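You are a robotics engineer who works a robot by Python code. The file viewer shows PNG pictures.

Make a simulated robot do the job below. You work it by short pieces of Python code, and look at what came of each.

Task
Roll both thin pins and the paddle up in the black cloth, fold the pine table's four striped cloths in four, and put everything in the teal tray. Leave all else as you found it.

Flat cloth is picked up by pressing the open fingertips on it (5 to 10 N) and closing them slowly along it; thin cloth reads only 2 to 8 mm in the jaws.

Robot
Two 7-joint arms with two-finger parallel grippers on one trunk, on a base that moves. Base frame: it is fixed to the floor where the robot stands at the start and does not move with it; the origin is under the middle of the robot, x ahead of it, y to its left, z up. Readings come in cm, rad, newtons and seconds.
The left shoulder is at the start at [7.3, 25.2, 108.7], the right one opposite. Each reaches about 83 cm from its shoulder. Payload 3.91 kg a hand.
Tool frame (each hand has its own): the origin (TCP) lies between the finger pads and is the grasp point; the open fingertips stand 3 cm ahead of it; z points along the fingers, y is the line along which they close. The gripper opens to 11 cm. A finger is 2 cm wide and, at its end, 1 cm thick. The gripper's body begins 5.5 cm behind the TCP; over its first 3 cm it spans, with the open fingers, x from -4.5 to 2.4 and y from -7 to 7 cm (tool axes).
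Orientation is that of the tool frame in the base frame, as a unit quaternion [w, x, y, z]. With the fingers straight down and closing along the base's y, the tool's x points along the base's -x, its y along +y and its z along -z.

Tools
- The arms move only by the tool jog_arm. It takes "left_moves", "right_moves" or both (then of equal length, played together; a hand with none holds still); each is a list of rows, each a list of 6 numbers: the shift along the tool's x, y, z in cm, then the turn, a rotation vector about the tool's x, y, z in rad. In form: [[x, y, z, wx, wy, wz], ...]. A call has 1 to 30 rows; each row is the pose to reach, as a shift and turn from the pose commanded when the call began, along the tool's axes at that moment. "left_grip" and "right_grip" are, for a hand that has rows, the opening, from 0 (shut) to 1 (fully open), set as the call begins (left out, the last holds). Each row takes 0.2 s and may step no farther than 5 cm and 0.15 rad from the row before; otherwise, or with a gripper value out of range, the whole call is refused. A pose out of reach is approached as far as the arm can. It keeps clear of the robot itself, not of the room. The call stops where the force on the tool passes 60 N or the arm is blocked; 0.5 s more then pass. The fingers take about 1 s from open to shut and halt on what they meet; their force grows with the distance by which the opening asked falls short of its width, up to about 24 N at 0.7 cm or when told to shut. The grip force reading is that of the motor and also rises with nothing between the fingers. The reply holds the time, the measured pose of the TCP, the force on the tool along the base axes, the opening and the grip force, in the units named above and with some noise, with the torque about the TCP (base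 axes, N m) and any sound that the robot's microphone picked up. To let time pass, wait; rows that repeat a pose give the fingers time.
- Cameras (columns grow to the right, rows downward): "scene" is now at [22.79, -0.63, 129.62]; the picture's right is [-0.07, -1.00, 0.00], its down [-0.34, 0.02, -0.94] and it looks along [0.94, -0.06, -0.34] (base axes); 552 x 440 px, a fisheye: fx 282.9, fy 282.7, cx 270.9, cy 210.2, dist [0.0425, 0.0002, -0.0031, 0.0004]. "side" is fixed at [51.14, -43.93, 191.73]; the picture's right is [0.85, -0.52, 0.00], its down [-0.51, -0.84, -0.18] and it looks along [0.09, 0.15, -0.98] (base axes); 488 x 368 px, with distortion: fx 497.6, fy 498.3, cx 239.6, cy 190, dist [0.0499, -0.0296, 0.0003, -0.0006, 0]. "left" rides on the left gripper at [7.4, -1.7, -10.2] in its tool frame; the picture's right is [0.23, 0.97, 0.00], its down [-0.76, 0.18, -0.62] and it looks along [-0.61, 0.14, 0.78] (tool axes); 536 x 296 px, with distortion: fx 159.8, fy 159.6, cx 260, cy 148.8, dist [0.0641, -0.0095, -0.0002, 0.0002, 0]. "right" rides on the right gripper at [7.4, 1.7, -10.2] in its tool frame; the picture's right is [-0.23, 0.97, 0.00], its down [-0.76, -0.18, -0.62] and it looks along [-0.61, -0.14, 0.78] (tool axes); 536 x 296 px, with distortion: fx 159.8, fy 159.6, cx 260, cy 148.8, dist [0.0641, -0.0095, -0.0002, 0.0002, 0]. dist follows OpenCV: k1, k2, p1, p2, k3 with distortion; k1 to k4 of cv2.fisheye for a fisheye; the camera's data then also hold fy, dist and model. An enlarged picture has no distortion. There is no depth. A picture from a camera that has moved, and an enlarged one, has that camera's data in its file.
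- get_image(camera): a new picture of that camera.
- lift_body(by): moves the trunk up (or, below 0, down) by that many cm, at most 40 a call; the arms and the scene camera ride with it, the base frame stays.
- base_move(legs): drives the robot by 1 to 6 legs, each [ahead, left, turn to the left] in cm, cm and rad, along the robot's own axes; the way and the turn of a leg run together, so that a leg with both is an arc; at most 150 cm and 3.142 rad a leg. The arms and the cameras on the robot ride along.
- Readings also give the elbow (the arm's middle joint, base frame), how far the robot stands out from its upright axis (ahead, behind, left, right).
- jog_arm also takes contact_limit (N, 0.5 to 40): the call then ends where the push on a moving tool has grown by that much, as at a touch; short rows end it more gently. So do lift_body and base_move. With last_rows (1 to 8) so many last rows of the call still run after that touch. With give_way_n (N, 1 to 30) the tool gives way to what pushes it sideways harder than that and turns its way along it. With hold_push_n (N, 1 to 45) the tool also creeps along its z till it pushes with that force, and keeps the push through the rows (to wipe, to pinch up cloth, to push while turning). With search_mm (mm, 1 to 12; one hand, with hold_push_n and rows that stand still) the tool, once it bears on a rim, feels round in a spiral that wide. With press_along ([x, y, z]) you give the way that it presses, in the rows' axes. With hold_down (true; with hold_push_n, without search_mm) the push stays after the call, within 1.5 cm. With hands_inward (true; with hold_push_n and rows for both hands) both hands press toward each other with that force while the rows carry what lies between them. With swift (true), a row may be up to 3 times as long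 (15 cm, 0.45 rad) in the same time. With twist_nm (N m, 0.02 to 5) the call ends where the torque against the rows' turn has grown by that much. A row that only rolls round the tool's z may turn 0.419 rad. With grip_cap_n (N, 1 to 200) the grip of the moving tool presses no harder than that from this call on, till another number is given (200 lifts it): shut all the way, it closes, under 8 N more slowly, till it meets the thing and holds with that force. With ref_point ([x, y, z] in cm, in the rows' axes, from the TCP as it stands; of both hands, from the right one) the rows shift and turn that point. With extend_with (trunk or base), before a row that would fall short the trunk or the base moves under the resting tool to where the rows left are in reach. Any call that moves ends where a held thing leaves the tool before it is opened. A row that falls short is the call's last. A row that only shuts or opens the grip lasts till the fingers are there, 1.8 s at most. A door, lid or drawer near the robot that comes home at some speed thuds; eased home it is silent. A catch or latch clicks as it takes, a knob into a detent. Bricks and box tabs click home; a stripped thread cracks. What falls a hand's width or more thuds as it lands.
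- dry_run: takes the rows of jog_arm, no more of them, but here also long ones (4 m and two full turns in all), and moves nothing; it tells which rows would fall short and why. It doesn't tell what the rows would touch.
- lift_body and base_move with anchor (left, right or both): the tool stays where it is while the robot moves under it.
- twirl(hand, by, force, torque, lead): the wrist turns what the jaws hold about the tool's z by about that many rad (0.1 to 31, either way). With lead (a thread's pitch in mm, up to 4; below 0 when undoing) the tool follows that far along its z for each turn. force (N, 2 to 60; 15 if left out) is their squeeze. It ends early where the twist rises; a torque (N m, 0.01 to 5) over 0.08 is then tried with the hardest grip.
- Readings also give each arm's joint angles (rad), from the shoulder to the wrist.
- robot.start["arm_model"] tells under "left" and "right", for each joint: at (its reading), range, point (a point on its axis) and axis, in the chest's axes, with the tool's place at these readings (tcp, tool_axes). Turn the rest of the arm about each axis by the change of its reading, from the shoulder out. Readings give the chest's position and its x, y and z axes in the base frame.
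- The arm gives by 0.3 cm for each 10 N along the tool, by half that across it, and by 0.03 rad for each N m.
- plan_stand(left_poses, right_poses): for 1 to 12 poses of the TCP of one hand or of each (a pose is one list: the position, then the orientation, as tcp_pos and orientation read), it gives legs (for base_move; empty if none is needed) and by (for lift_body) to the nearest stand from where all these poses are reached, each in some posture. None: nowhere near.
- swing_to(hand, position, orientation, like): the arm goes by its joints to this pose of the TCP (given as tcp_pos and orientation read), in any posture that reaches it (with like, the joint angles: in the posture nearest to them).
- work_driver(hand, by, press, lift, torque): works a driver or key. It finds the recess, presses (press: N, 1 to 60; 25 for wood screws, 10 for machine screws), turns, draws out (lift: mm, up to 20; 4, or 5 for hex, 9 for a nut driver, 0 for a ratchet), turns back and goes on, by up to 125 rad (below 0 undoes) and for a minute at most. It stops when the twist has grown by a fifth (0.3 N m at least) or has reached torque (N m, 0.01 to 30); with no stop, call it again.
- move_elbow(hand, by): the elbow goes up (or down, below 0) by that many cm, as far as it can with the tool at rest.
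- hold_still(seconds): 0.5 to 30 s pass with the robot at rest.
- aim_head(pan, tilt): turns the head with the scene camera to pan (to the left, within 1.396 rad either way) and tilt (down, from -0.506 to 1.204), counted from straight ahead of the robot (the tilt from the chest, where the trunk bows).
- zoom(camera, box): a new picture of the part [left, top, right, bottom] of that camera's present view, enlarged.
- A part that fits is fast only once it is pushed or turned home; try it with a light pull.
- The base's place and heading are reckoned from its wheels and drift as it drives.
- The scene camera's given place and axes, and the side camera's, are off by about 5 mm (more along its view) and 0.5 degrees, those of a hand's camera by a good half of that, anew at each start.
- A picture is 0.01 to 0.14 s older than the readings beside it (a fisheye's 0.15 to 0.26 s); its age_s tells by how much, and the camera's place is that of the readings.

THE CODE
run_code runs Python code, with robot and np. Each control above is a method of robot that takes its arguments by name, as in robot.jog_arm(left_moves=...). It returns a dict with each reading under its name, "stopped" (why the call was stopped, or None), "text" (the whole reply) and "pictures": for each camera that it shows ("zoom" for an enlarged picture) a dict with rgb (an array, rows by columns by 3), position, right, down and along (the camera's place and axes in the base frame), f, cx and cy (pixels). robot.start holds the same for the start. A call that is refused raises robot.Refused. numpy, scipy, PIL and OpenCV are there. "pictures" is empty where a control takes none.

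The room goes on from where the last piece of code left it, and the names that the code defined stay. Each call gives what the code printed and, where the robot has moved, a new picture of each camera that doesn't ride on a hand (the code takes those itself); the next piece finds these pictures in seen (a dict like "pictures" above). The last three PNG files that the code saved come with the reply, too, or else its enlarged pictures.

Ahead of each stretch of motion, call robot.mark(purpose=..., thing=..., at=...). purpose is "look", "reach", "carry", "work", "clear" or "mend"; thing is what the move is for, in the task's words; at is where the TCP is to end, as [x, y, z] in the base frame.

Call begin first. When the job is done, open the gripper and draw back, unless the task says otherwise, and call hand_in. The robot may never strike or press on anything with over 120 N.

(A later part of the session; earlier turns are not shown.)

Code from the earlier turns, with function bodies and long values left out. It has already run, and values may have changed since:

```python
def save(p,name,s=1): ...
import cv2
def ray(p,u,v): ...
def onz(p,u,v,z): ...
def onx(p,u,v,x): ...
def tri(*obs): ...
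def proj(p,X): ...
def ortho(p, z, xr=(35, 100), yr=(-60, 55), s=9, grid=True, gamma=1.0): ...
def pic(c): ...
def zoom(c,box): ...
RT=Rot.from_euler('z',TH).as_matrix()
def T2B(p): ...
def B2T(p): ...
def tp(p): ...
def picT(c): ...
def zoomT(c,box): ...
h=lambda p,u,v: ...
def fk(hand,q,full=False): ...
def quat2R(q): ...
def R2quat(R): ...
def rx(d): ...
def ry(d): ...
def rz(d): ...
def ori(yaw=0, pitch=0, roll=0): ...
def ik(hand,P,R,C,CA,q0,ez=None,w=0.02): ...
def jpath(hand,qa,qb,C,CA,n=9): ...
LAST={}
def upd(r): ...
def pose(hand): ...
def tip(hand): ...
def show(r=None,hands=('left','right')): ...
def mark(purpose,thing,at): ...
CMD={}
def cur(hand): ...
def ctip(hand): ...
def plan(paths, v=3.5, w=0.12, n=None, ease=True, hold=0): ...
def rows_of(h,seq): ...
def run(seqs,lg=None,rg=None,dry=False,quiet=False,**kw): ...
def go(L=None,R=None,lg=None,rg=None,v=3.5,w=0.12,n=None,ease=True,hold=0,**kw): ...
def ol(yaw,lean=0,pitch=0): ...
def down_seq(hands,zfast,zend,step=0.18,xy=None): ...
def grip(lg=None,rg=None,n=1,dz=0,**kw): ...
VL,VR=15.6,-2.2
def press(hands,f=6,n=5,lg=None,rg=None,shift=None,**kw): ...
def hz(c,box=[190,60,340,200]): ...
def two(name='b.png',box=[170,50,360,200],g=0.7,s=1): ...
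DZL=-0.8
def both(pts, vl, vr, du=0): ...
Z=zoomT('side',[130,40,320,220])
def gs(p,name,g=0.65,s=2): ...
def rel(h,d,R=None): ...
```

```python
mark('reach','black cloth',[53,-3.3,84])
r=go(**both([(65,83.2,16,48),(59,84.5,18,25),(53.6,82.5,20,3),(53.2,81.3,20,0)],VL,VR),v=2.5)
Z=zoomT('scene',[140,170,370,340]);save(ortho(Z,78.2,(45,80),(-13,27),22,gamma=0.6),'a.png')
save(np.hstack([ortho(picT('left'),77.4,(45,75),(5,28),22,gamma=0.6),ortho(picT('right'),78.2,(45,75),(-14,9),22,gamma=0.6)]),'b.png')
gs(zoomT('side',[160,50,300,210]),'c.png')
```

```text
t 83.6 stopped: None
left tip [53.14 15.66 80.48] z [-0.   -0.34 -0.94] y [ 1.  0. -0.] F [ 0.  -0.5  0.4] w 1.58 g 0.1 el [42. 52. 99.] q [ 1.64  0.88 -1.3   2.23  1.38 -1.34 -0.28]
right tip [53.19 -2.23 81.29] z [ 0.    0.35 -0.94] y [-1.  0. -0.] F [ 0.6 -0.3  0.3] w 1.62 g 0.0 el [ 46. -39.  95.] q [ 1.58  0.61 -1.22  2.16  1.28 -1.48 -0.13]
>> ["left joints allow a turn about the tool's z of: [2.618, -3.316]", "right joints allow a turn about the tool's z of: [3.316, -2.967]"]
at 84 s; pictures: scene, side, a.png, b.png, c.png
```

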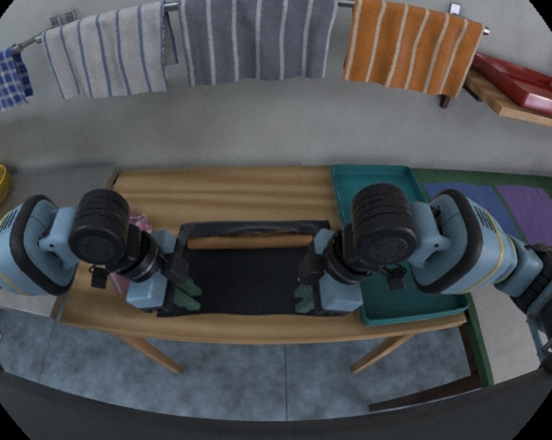

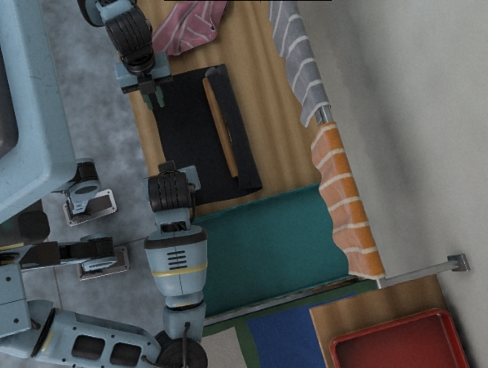

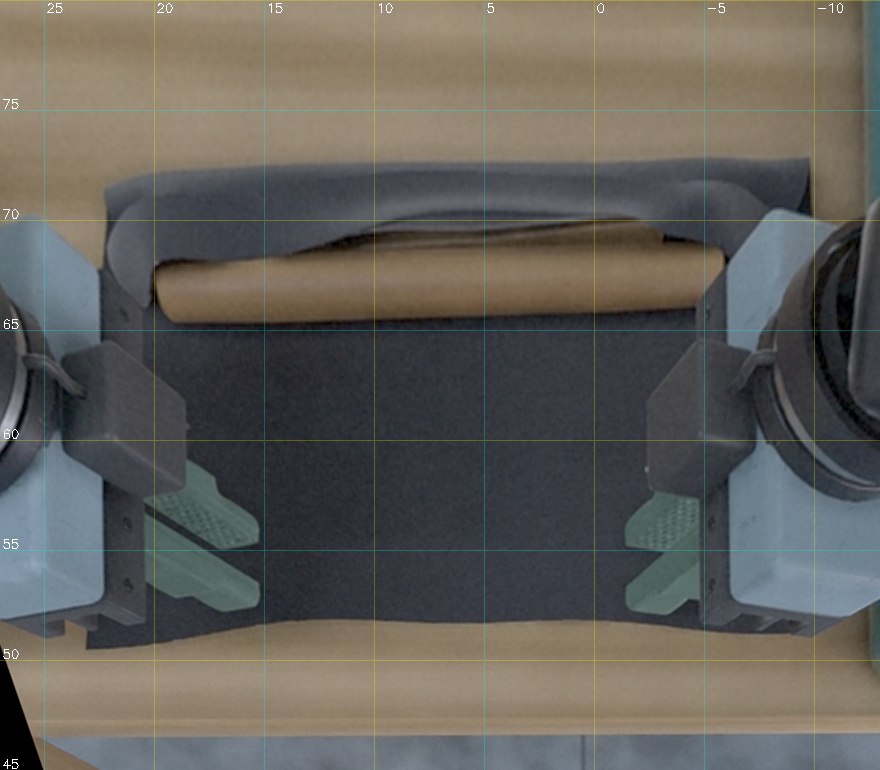

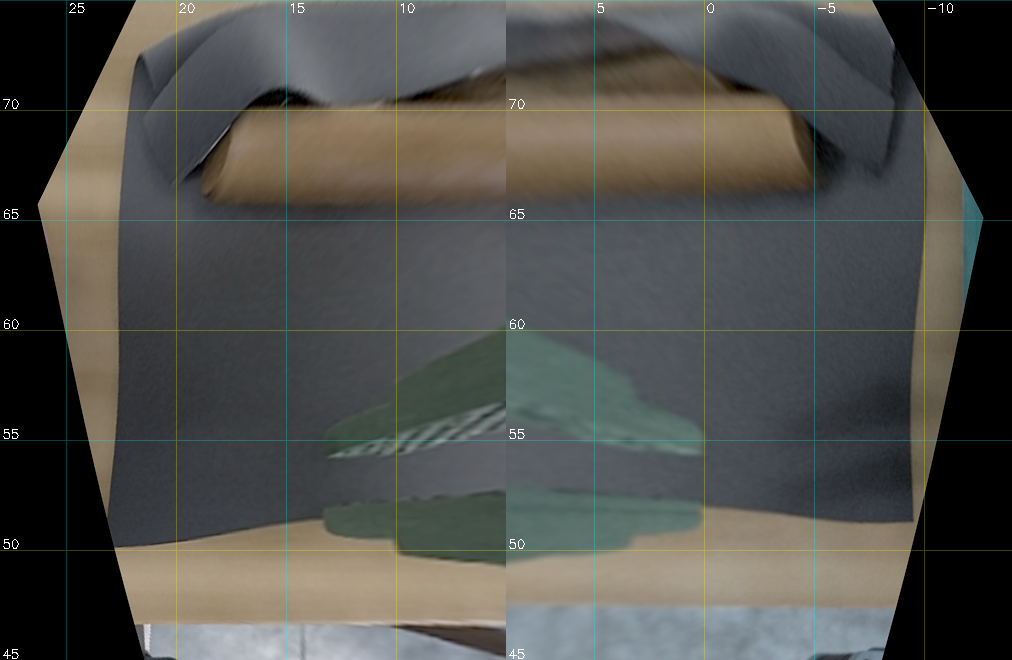

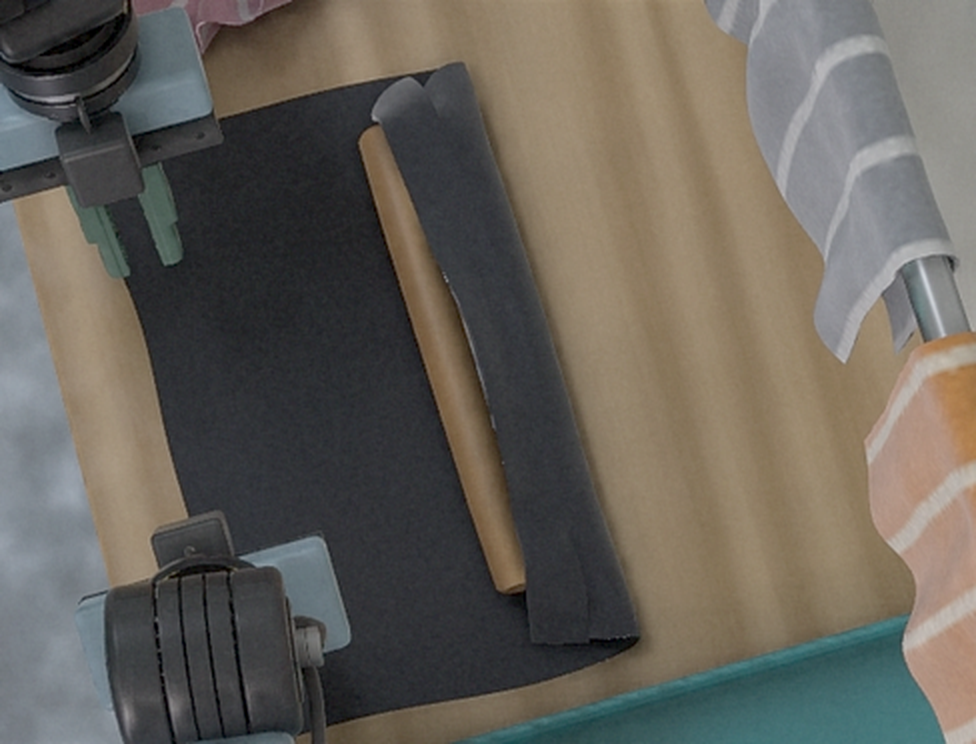

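```python
def chest():
    return B2T(LAST['chest position']), RT.T@np.array(LAST['chest axes']).T
def iktrack(hand,wps,ez=None):
    C,CA=chest();q=np.array(LAST[hand+'_joint angles'])
    for p,R in wps:
        q,e,pts=ik(hand,np.array(p,float)-3*R[:,2],R,C,CA,q,ez=ez)
        print(hand,np.array(p),q,f'e{e:.1f}','el',pts[3].round(0),'wr',pts[5].round(0))
b=both([(50,80,20,10),(46,80.5,22,40),(44.5,79,25,70),(46.9,78.3,25,75)],VL,VR)
iktrack('left',b['L'],95);iktrack('right',b['R'],95)
r=go(**b,dry=True)
```

```text
left [50.  15.6 79.2] [ 1.44  0.92 -1.21  2.44  1.06 -1.37 -0.18] e0.0 el [39. 53. 96.] wr [ 46.  23. 100.]
left [46.  15.6 79.7] [ 1.5   1.03 -1.78  2.51  0.07 -0.96  0.1 ] e7.0 el [36. 55. 97.] wr [38. 25. 90.]
left [44.5 15.6 78.2] [ 0.91  1.03 -1.76  2.51 -1.1  -1.17  0.16] e1.0 el [27. 55. 90.] wr [26. 25. 84.]
left [46.9 15.6 77.5] [ 0.94  1.02 -1.73  2.46 -1.11 -1.14  0.17] e0.0 el [28. 55. 90.] wr [28. 25. 83.]
right [50.  -2.2 80. ] [ 1.61  0.65 -1.38  2.37  1.02 -1.42  0.04] e0.0 el [ 46. -40.  96.] wr [ 46. -10. 100.]
right [46.  -2.2 80.5] [ 1.71  0.45 -1.89  2.51  0.22 -1.62  0.4 ] e4.3 el [ 49. -34.  96.] wr [35. -7. 94.]
right [44.5 -2.2 79. ] [ 1.36  0.57 -2.17  2.51 -0.85 -1.67  0.15] e0.0 el [ 41. -38.  87.] wr [ 26. -11.  86.]
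right [46.9 -2.2 78.3] [ 1.38  0.59 -2.16  2.42 -0.9  -1.61  0.18] e0.0 el [ 41. -39.  88.] wr [ 28. -11.  83.]
left hand would fall short: row 4, 5, 6, 7, 8, 9, 10, 11, 12, 13 (row 4: joint 4 at its end (1 is at the shoulder); short by 1.5 cm and 0.122 rad; another posture of the arm reaches the last pose; with extend_with the robot looks for a place from which the rows are in reach)
right hand would fall short: row 5, 6, 7, 8, 9, 10, 11, 12, 13 (row 5: joint 4 at its end (1 is at the shoulder); short by 1.5 cm and 0.122 rad; another posture of the arm reaches the last pose; with extend_with the robot looks for a place from which the rows are in reach)
at 84 s; pictures: scene, side
```

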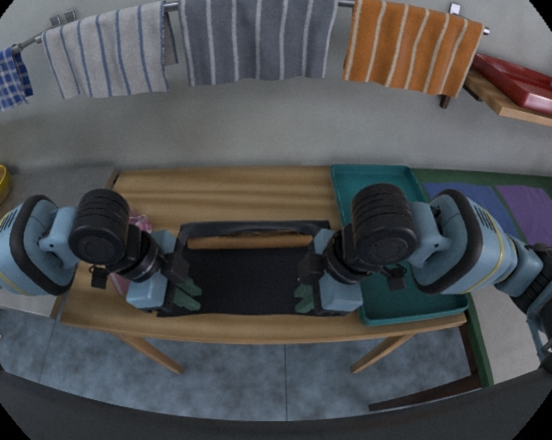

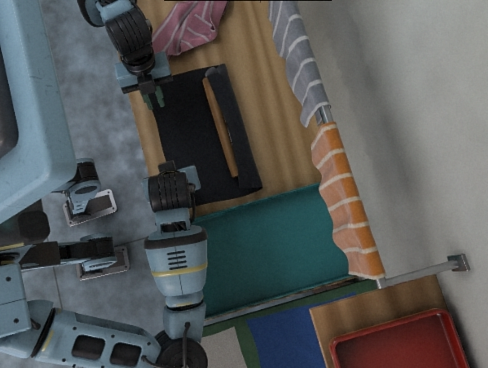

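```python
mark('reach','black cloth',[57,-3.2,81.5])
r=upd(robot.base_move(legs=[[-7,0,0]],anchor='both'));show(r);print(B2T(r['robot x, y, heading'][:2]+[0]),r['robot x, y, heading'][2]);CMD.clear()
r=go(**both([(56,80.6,20,0),(57,78.9,20,0)],VL,VR,-0.6),v=1.5)
r=press(['left','right'],5,3)
mark('work','black cloth',[50.3,-3.2,81.5])
sq=plan({'left':[rel('left',[-6.7,0,0])],'right':[rel('right',[-6.7,0,0])]},v=0.7)
r=run(sq,hold_push_n=5,press_along=[float(x) for x in cur('left')[1].T@[0,0,-1.]])
Z=zoomT('scene',[140,150,370,320]);save(ortho(Z,78.2,(40,75),(-13,27),22,gamma=0.6),'a.png')
save(np.hstack([ortho(picT('left'),77.4,(40,70),(5,28),22,gamma=0.6),ortho(picT('right'),78.2,(40,70),(-14,9),22,gamma=0.6)]),'b.png')
gs(zoomT('side',[120,50,300,220]),'c.png')
```

```text
t 85.5 stopped: None
left tip [53.33 15.74 80.54] z [ 0.   -0.34 -0.94] y [1. 0. 0.] F [-0.1 -0.4  0.4] w 1.58 g 0.0 el [38. 50. 99.] q [ 1.7   0.79 -1.29  1.97  1.45 -1.35 -0.45]
right tip [53.29 -2.16 81.35] z [ 0.    0.35 -0.94] y [-1. -0. -0.] F [ 0.2 -0.1  0. ] w 1.62 g 0.1 el [ 41. -37.  96.] q [ 1.63  0.55 -1.19  1.91  1.33 -1.47 -0.33]
[6.65 2.85 0.  ] -0.269
t 87.0 stopped: None
left tip [56.44 15.63 78.1 ] z [-0.   -0.34 -0.94] y [ 1.  0. -0.] F [ 0.1 -0.5  0.5] w 1.58 g 0.0 el [38. 48. 98.] q [ 1.67  0.73 -1.3   1.82  1.43 -1.32 -0.55]
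right tip [57.03 -2.18 78.89] z [-0.    0.34 -0.94] y [-1. -0.  0.] F [ 0.2 -0.4  0. ] w 1.62 g 0.0 el [ 41. -36.  95.] q [ 1.62  0.5  -1.2   1.74  1.32 -1.44 -0.45]
>> ["left joints allow a turn about the tool's z of: [2.443, -3.491]", "right joints allow a turn about the tool's z of: [3.665, -2.443]"]
t 87.8 stopped: None
left tip [56.44 15.6  77.96] z [ 0.   -0.34 -0.94] y [1. 0. 0.] F [-0.1  0.1  5.6] w 1.58 g 0.1 el [38. 48. 98.] q [ 1.67  0.73 -1.3   1.82  1.43 -1.32 -0.55]
right tip [57.03 -2.17 78.64] z [ 0.    0.34 -0.94] y [-1. -0. -0.] F [ 0.1 -1.   6.5] w 1.62 g 0.1 el [ 41. -36.  95.] q [ 1.61  0.5  -1.2   1.74  1.31 -1.43 -0.45]
>> ["left joints allow a turn about the tool's z of: [2.443, -3.491]", "right joints allow a turn about the tool's z of: [3.84, -2.443]"]
t 90.6 stopped: None
left tip [49.84 15.6  78.04] z [ 0.01 -0.34 -0.94] y [1.   0.01 0.01] F [ 1.4 -0.8  4.3] w 1.58 g 0.2 el [36. 51. 98.] q [ 1.61  0.83 -1.3   2.08  1.36 -1.31 -0.38]
right tip [50.4  -2.11 78.61] z [ 0.    0.34 -0.94] y [-1.  0. -0.] F [ 1.7 -0.1  3.8] w 1.62 g 0.0 el [ 39. -38.  94.] q [ 1.55  0.57 -1.22  2.    1.25 -1.44 -0.27]
>> ["left joints allow a turn about the tool's z of: [2.618, -3.491]", "right joints allow a turn about the tool's z of: [3.491, -2.793]"]
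at 91 s; pictures: scene, side, a.png, b.png, c.png
```

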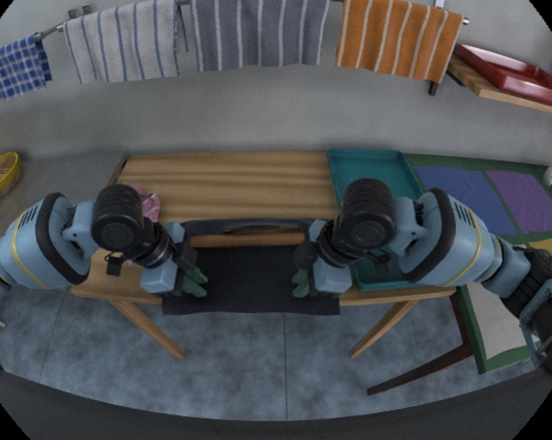

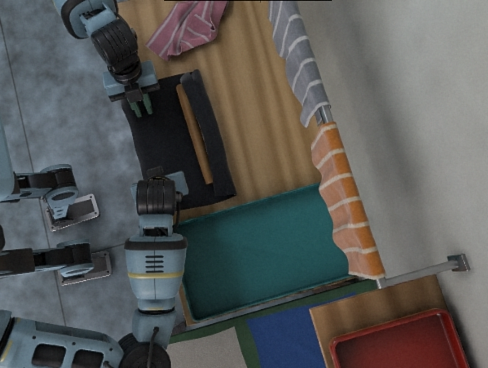

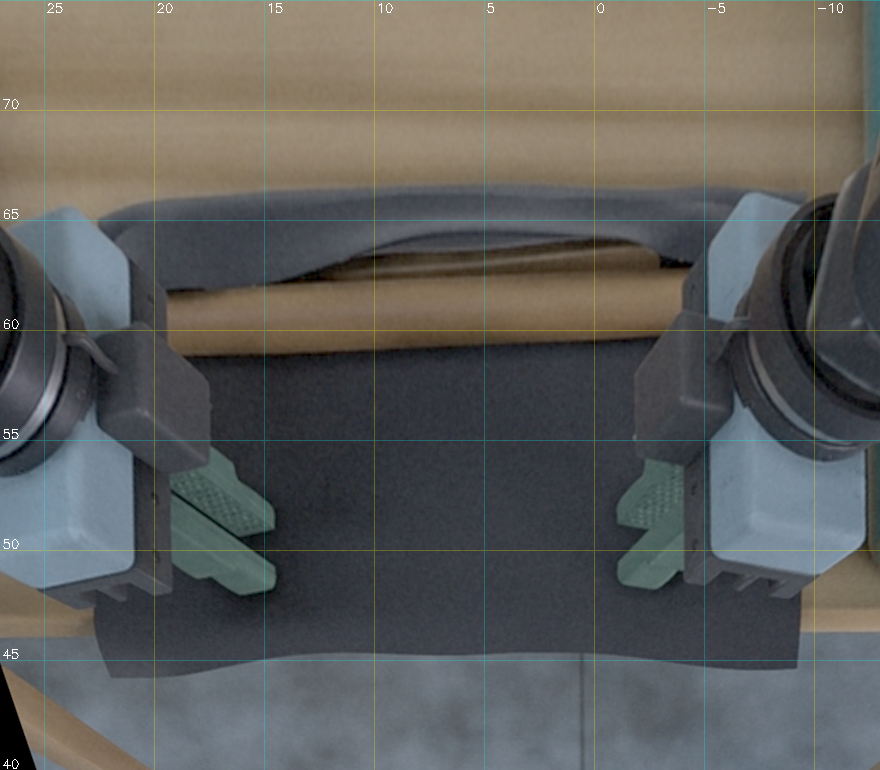

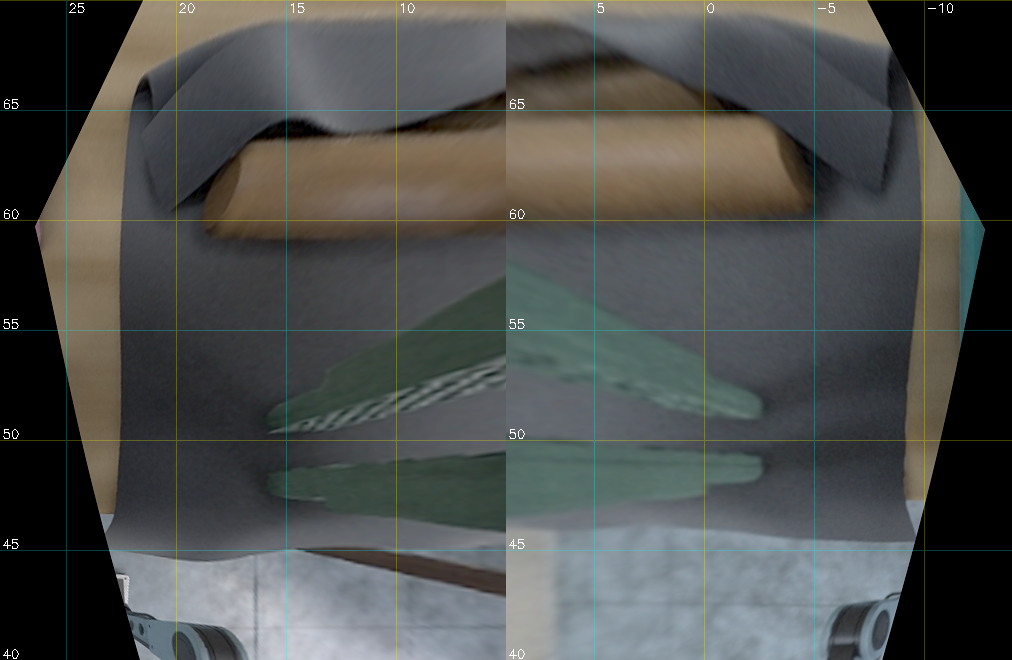

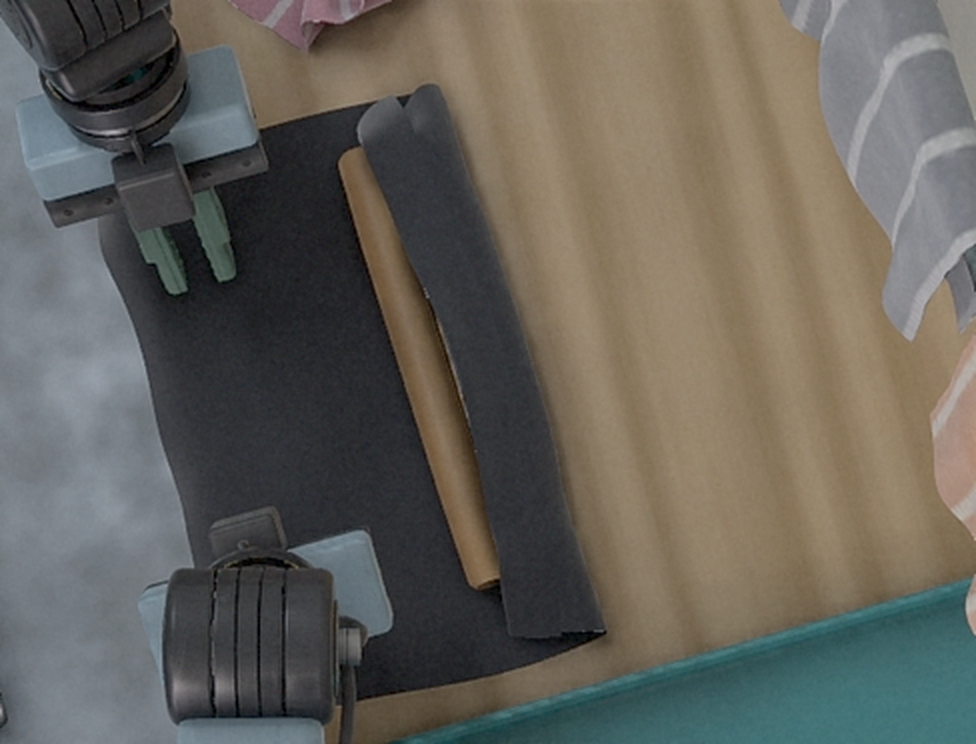

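```python
mark('reach','black cloth',[41.5,-2.9,79])
b=both([(49.8,80.6,20,8),(45.5,81.3,17,40),(43.3,79.2,15,68),(44,77.9,15,78)],VL,VR,-0.6)
r=go(**b,dry=True)
if 'short' not in r['text']:
    r=go(**b,lg=3.6,rg=3.6,v=2)
    two(box=[150,0,400,200])
    gs(zoomT('scene',[140,200,370,360]),'a.png')
```

```text
left hand would fall short: row 6, 7, 8, 9, 10, 11, 12, 13 (row 6: joint 4 at its end (1 is at the shoulder); short by 1.5 cm and 0.14 rad; another posture of the arm reaches the last pose; with extend_with the robot looks for a place from which the rows are in reach)
right hand would fall short: row 7, 8, 9, 10, 11 (row 7: joint 4 at its end (1 is at the shoulder); short by 0.6 cm and 0.052 rad; another posture of the arm reaches the last pose; with extend_with the robot looks for a place from which the rows are in reach)
at 91 s; pictures: scene, side
```

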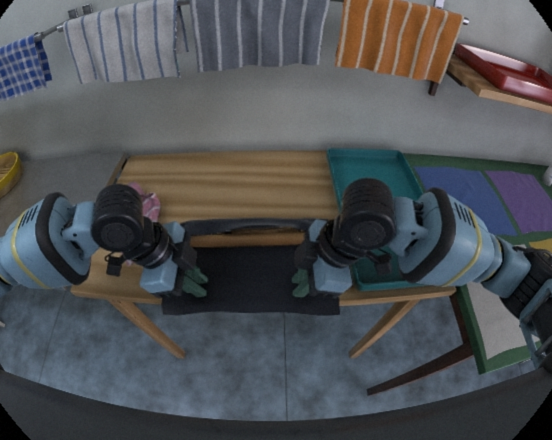

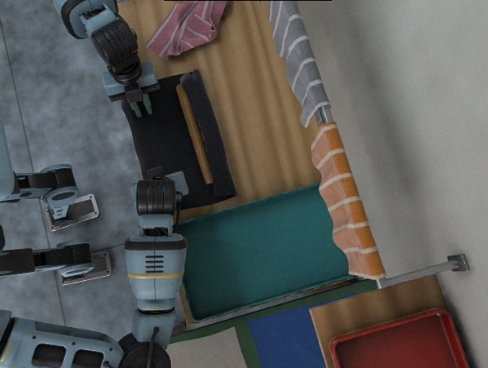

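```python
b=both([(49.8,80.6,26,6),(45.8,81.2,40,32),(43.4,79.4,36,60),(43.9,77.9,20,80)],VL,VR,-0.6)
r=go(**b,dry=True)
if 'short' not in r['text']:
    r=go(**b,lg=3.6,rg=3.6,v=2)
    two(box=[150,0,400,200])
    gs(zoomT('scene',[140,200,370,360]),'a.png')
```

```text
left hand would fall short: row 8, 9, 10, 11, 12, 13, 14, 15 (row 8: joint 4 at its end (1 is at the shoulder); short by 1.2 cm and 0.122 rad; another posture of the arm reaches the last pose; with extend_with the robot looks for a place from which the rows are in reach)
right hand would fall short: row 8, 9, 10, 11 (row 8: joint 4 at its end (1 is at the shoulder); short by 0.5 cm and 0.052 rad; another posture of the arm reaches the last pose; with extend_with the robot looks for a place from which the rows are in reach)
at 91 s; pictures: scene, side
```

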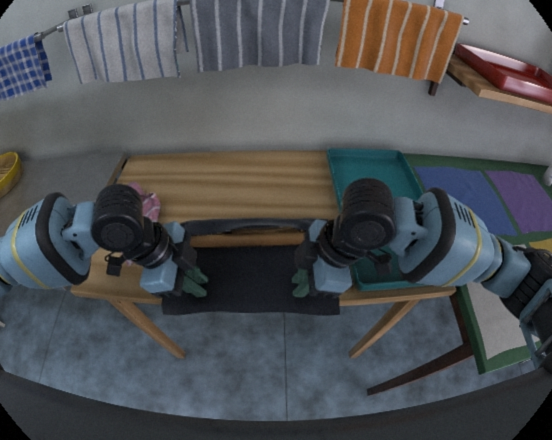

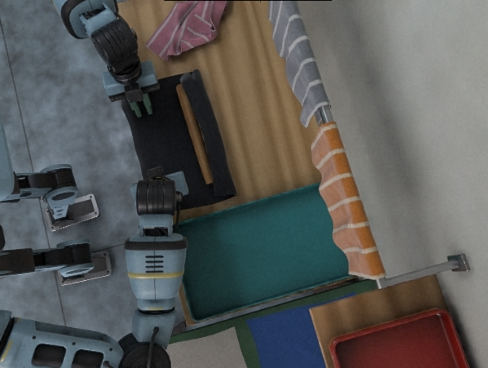

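```python
P,A,pts=fk('left',[0,0,0,2.513,0,0,0],True);print('min dist',np.linalg.norm(pts[5]-pts[1]))
mark('reach','black cloth',[41.5,-2.9,79])
r=upd(robot.lift_body(by=7));show(r);CMD.clear();print(chest(),r['trunk travel left (down, up)'])
b=both([(47,83,24,25),(43.5,80,24,58),(43.9,77.9,15,80)],VL,VR,-0.6)
r=go(**b,dry=True)
if 'short' not in r['text']:
    r=go(**b,lg=3.6,rg=3.6,v=2)
    two(box=[150,0,400,200])
    gs(zoomT('scene',[140,200,370,360]),'a.png')
```

```text
min dist 25.600953917302956
t 92.2 stopped: None
left tip [49.68 15.61 84.72] z [ 0.   -0.34 -0.94] y [ 1. -0.  0.] F [-0.2 -0.5  0.6] w 1.58 g 0.0 el [ 33.  49. 100.] q [ 1.28  0.74 -1.02  2.02  1.27 -1.48 -0.48]
right tip [50.34 -2.18 85.31] z [-0.    0.34 -0.94] y [-1. -0.  0.] F [ 0.3 -0.   0.5] w 1.62 g 0.1 el [ 37. -36.  98.] q [ 1.32  0.51 -1.06  1.94  1.19 -1.55 -0.36]
(array([ 10.57,   2.88, 116.75]), array([[ 0.91, -0.  ,  0.42],
       [ 0.  ,  1.  ,  0.  ],
       [-0.42,  0.  ,  0.91]])) [-42.1, 9.4]
every row is in reach
t 95.4 stopped: None
left tip [43.27 15.56 77.26] z [ 0.95 -0.26 -0.17] y [ 0.17 -0.    0.98] F [ 0.2 -1.2  1.2] w 3.58 g 0.1 el [11. 49. 90.] q [ 0.32  0.74 -1.11  2.1  -1.29 -0.92  0.15]
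right tip [43.87 -2.2  77.94] z [ 0.95  0.26 -0.16] y [-0.17  0.   -0.99] F [ 0.7 -0.1 -0.4] w 3.62 g 0.1 el [ 18. -38.  87.] q [ 0.62  0.57 -1.45  2.04 -1.17 -1.18  0.07]
>> ["left joints allow a turn about the tool's z of: [3.316, -2.967]", "right joints allow a turn about the tool's z of: [3.142, -3.665]"]
at 95 s; pictures: scene, side, b.png, a.png
```

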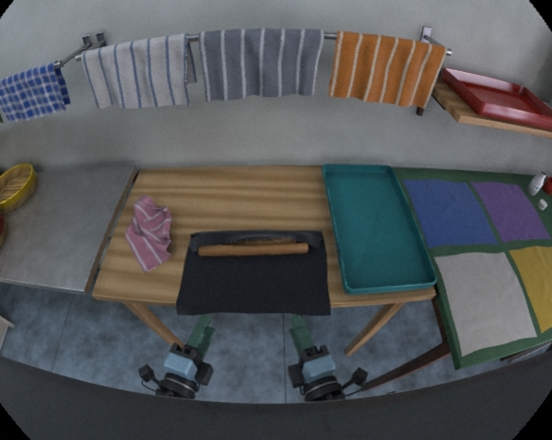

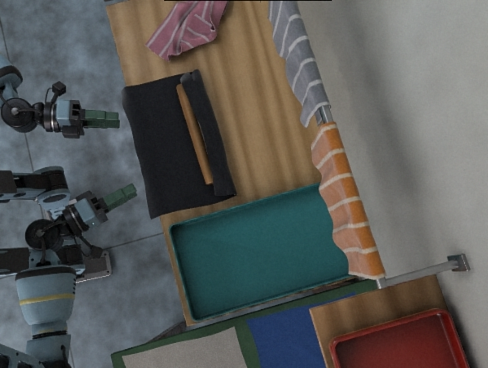

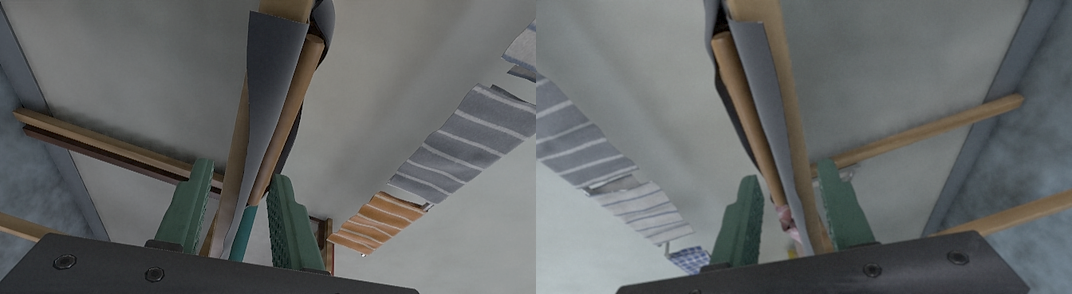

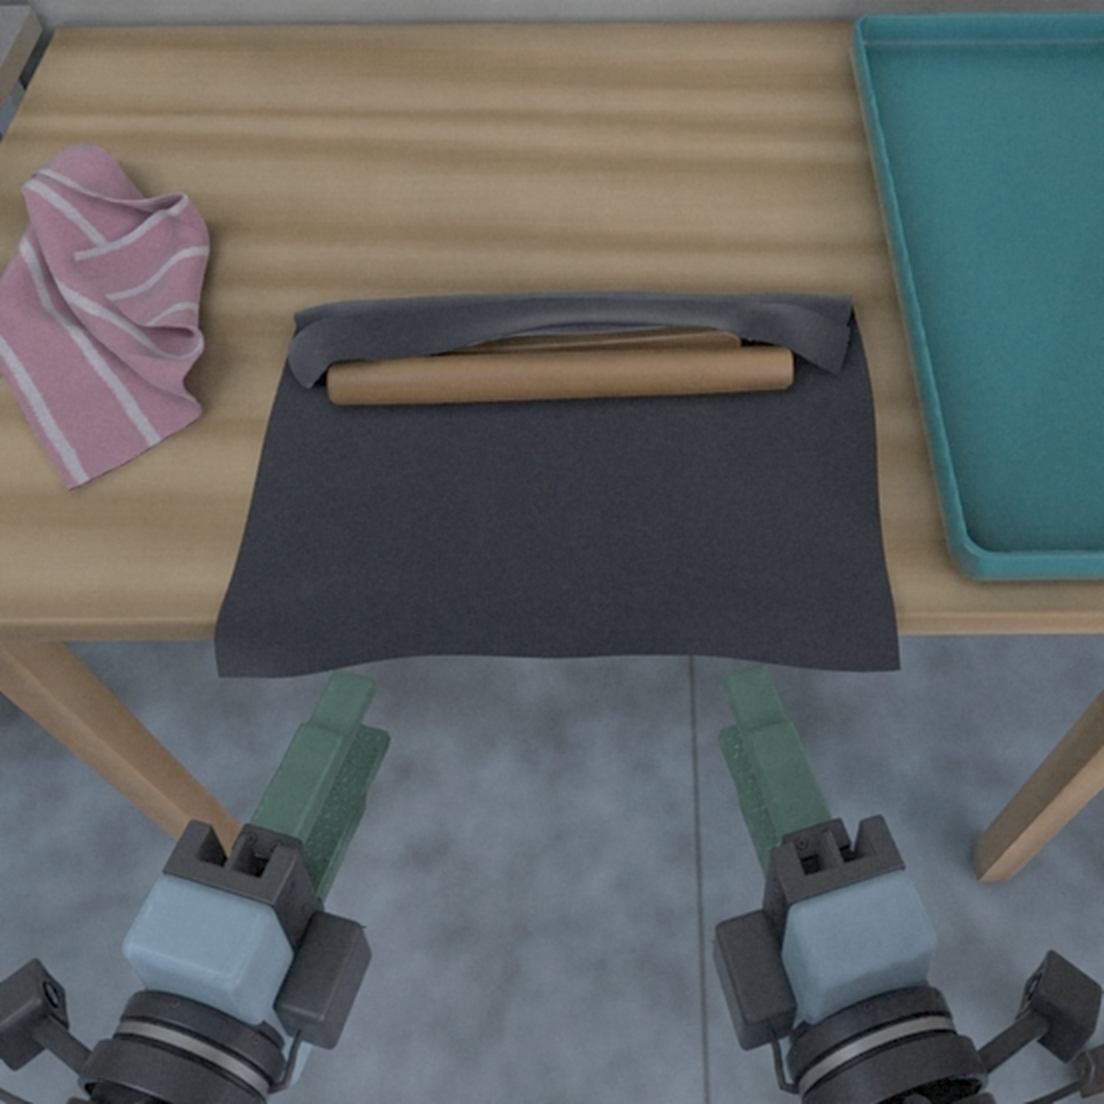

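```python
Z=zoomT('side',[80,70,230,250])
save(np.vstack([ortho(Z,78.2,(38,54),(-14,26),25,gamma=0.6),ortho(Z,80.5,(38,54),(-14,26),25,gamma=0.6)]),'a.png')
def overlay(p,pts,name,g=0.7,s=2,col=(255,0,0)):
    im=(255*(p['rgb']/255.)**g).astype(np.uint8);im=cv2.resize(im,None,fx=s,fy=s,interpolation=cv2.INTER_CUBIC)
    for q in proj(p,np.array(pts,float)):
        if np.isfinite(q).all(): cv2.circle(im,(int(q[0]*s+s/2),int(q[1]*s+s/2)),2,col,-1)
    if name: save(im,name)
    return im
def fingers(h):
    P,R=pose(h);w=LAST[h+'_width']/2
    return [P+R@np.array([x,y,3]) for x in(-1,1) for y in(-w,w)]
a=overlay(zoomT('left',[200,0,340,150]),fingers('left')+[[46.7,v,77.4] for v in np.arange(-10,30,1.)],None,s=1)
b_=overlay(zoomT('right',[200,0,340,150]),fingers('right')+[[47.3,v,78.1] for v in np.arange(-20,20,1.)],None,s=1)
save(np.hstack([a,b_]),'b.png',1.5)
```

```text
at 95 s; pictures: a.png, b.png
```

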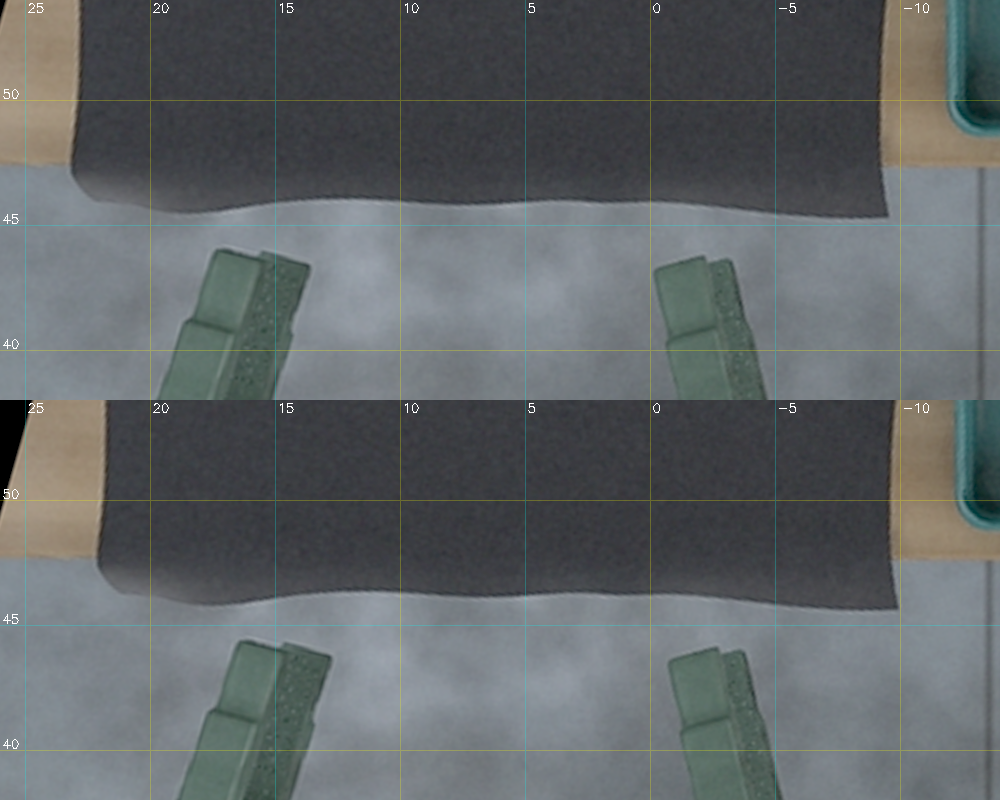

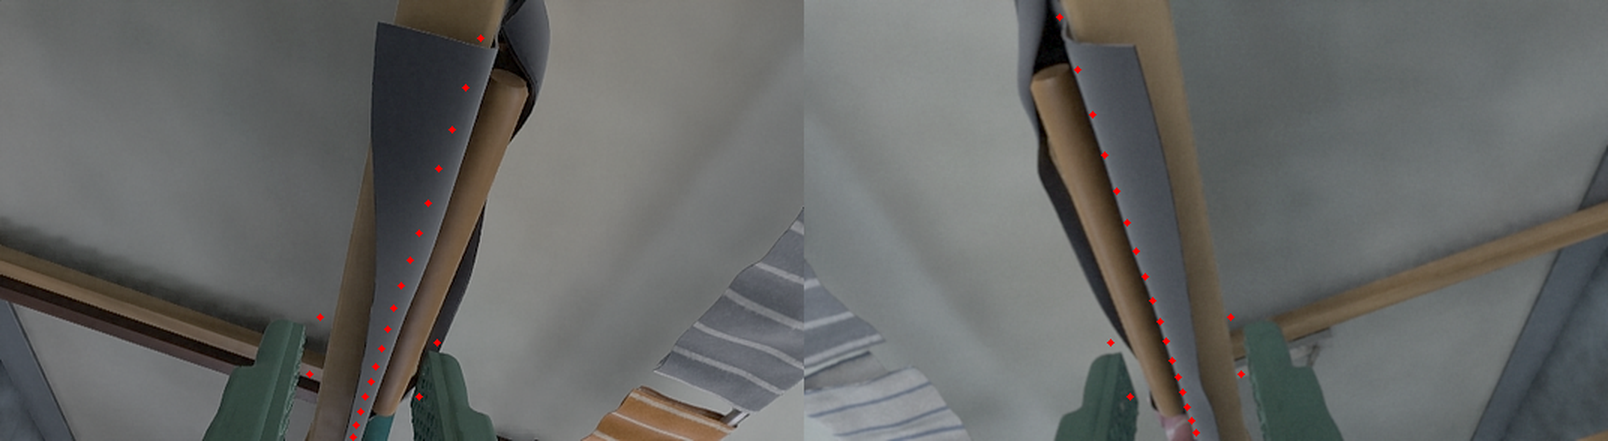

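```python
mark('reach','black cloth',[44.4,-3,78.6])
r=go(L=[rel('left',[3.15,0,0.3])],R=[rel('right',[3.4,0,0.15])],v=0.6,contact_limit=4)
r=grip(lg=0,rg=0,grip_cap_n=200)
two(box=[190,0,350,170])
gs(zoomT('side',[100,70,260,240]),'a.png')
```

```text
t 97.5 stopped: None
left tip [46.44 15.59 77.49] z [ 0.95 -0.26 -0.17] y [ 0.18 -0.    0.98] F [ 0.1 -1.2  0.9] w 3.58 g 0.2 el [13. 48. 89.] q [ 0.38  0.72 -1.08  2.08 -1.21 -0.87  0.12]
right tip [47.33 -2.17 78.13] z [ 0.95  0.26 -0.16] y [-0.17  0.   -0.99] F [ 0.5 -0.6 -0.3] w 3.62 g 0.1 el [ 20. -38.  87.] q [ 0.69  0.56 -1.42  2.   -1.09 -1.13  0.07]
>> ["left joints allow a turn about the tool's z of: [3.316, -5.411]", "right joints allow a turn about the tool's z of: [3.491, -3.665]"]
t 98.4 stopped: None
left tip [46.36 15.56 77.77] z [ 0.95 -0.26 -0.16] y [0.17 0.   0.99] F [-2.8 -1.5  7. ] w 0.21 g 23.8 el [13. 48. 89.] q [ 0.38  0.72 -1.08  2.08 -1.22 -0.87  0.13]
right tip [47.31 -2.18 78.26] z [ 0.95  0.26 -0.16] y [-0.17  0.   -0.99] F [ 1.1 -0.4  2.2] w 0.18 g 24.8 el [ 20. -38.  87.] q [ 0.69  0.56 -1.42  2.   -1.09 -1.14  0.07]
>> ["left joints allow a turn about the tool's z of: [3.316, -5.411]", "right joints allow a turn about the tool's z of: [3.491, -3.665]"]
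at 99 s; pictures: scene, side, b.png, a.png
```

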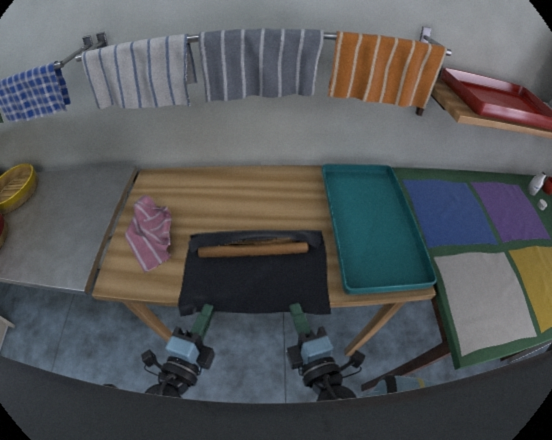

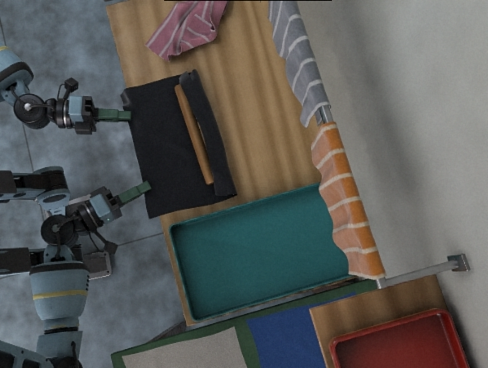

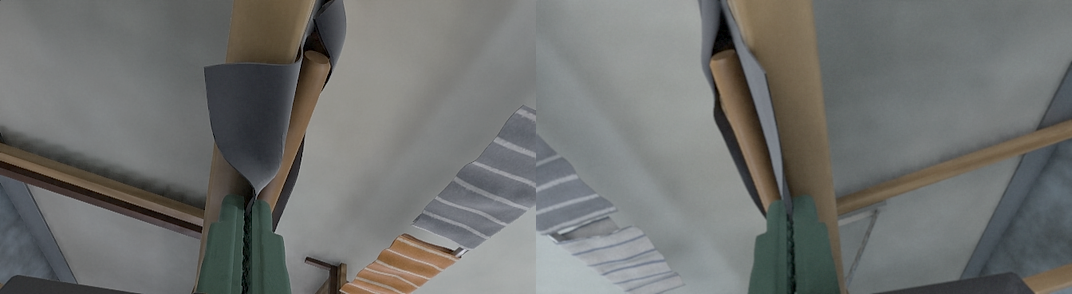

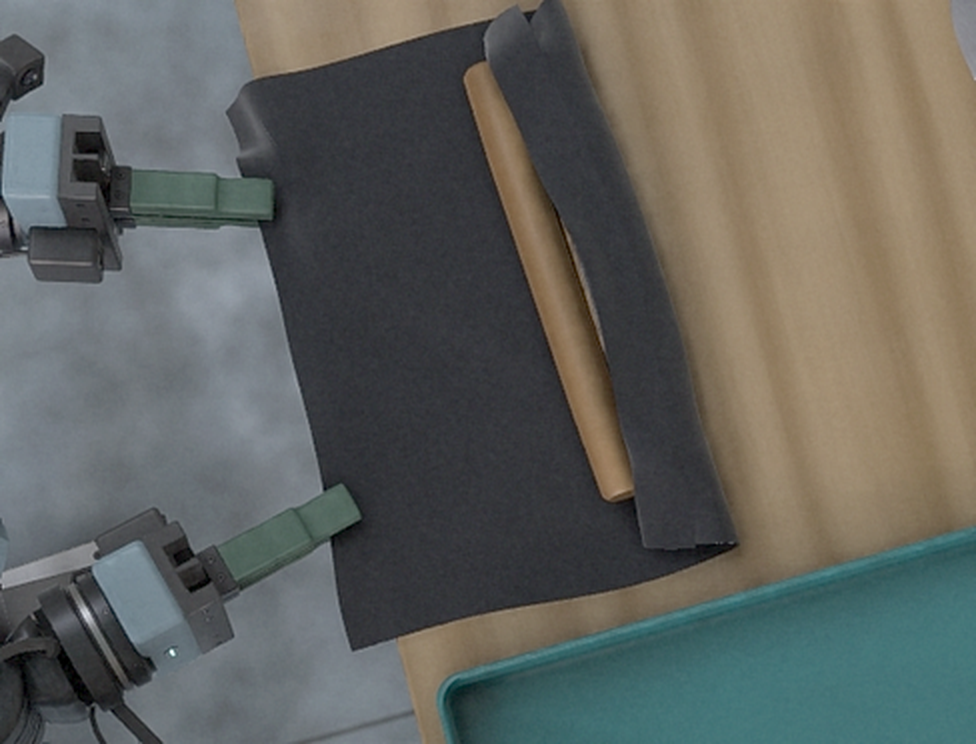

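```python
mark('work','black cloth',[70,-3.3,85])
CMD.clear()
b=both([(47.2,79.6,15,78),(48.4,82.6,17,66),(51.3,87.1,20,45),(59.4,90.3,22,15),(66.5,87.6,24,3),(68.8,83.9,25,-1),(69.9,82.1,25,-2)],VL,VR,-0.9)
r=go(**b,dry=True)
if 'short' not in r['text']:
    r=go(**b,v=2.2)
    two(box=[150,0,400,200])
    gs(zoomT('side',[140,50,300,220]),'a.png')
    gs(zoomT('scene',[170,170,350,310]),'c.png')
```

```text
every row is in reach
t 102.7 stopped: None
left tip [69.1  15.67 80.78] z [-0.04 -0.42 -0.9 ] y [ 1.    0.   -0.04] F [ 0.  -3.1  0.1] w 0.18 g 24.5 el [ 41.  36. 101.] q [ 1.46  0.31 -0.89  0.96  1.28 -1.48 -1.13]
right tip [69.95 -2.08 81.76] z [-0.04  0.42 -0.91] y [-1.   -0.    0.04] F [0.2 2.5 0.1] w 0.18 g 23.6 el [ 43. -24. 102.] q [ 1.51  0.12 -0.86  0.82  1.19 -1.46 -1.08]
>> ["left joints allow a turn about the tool's z of: [1.745, -4.189]", "right joints allow a turn about the tool's z of: [4.189, -1.92]"]
at 103 s; pictures: scene, side, b.png, a.png, c.png
```

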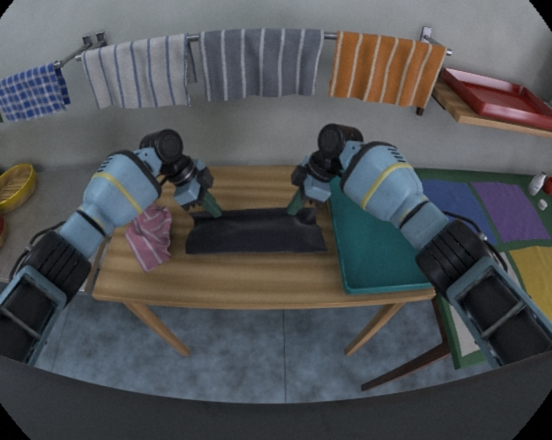

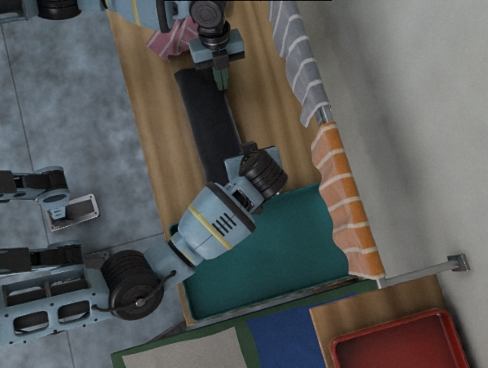

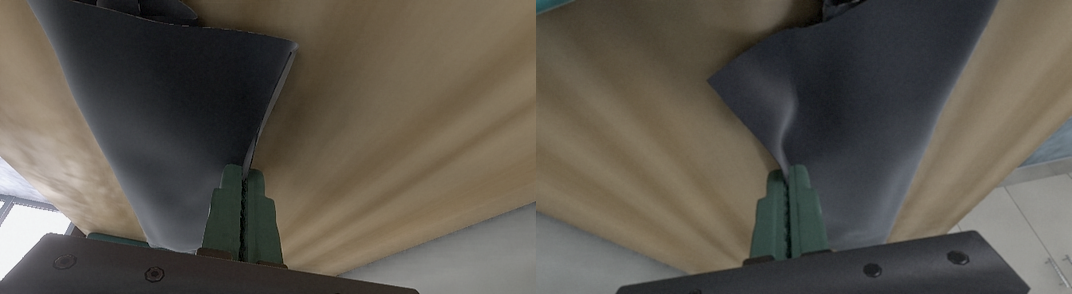

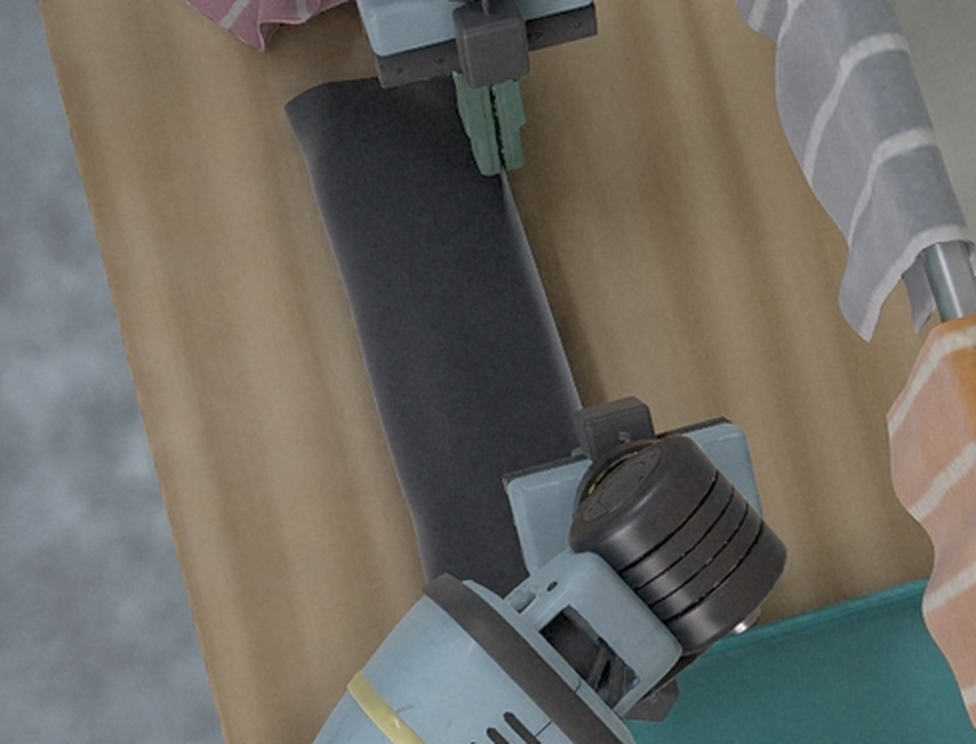

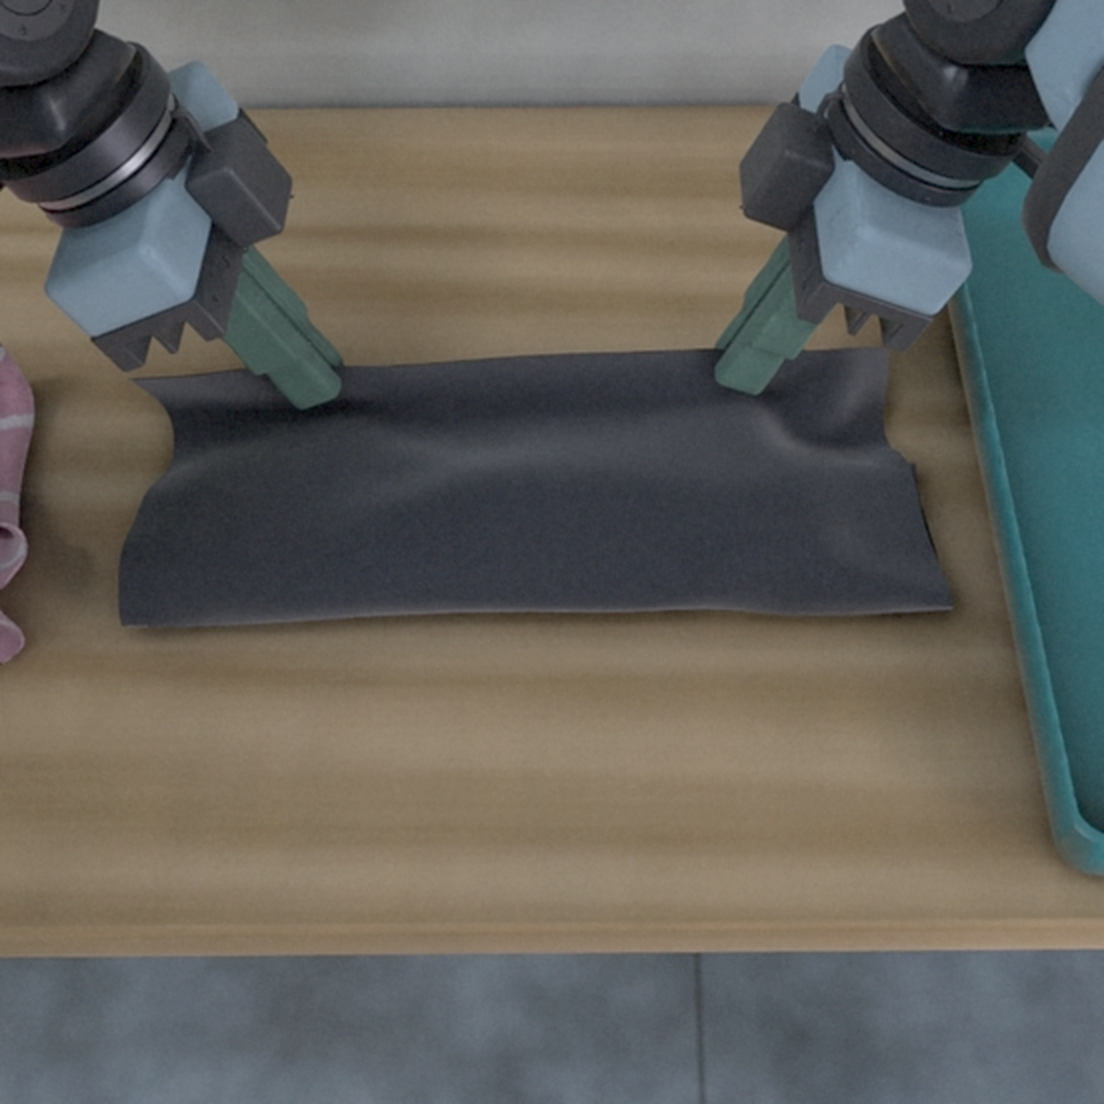

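```python
Z=zoomT('side',[140,50,300,220]);Z2=zoomT('scene',[170,170,350,310])
save(np.vstack([ortho(Z,79.5,(55,75),(-14,26),25,gamma=0.55),ortho(Z2,80.8,(55,75),(-14,26),25,gamma=0.55)]),'a.png')
a=np.vstack([picT('left')['rgb'][:170],picT('right')['rgb'][:170]]);save((255*(a/255.)**0.55).astype(np.uint8),'b.png',2)
```

```text
at 103 s; pictures: a.png, b.png
```

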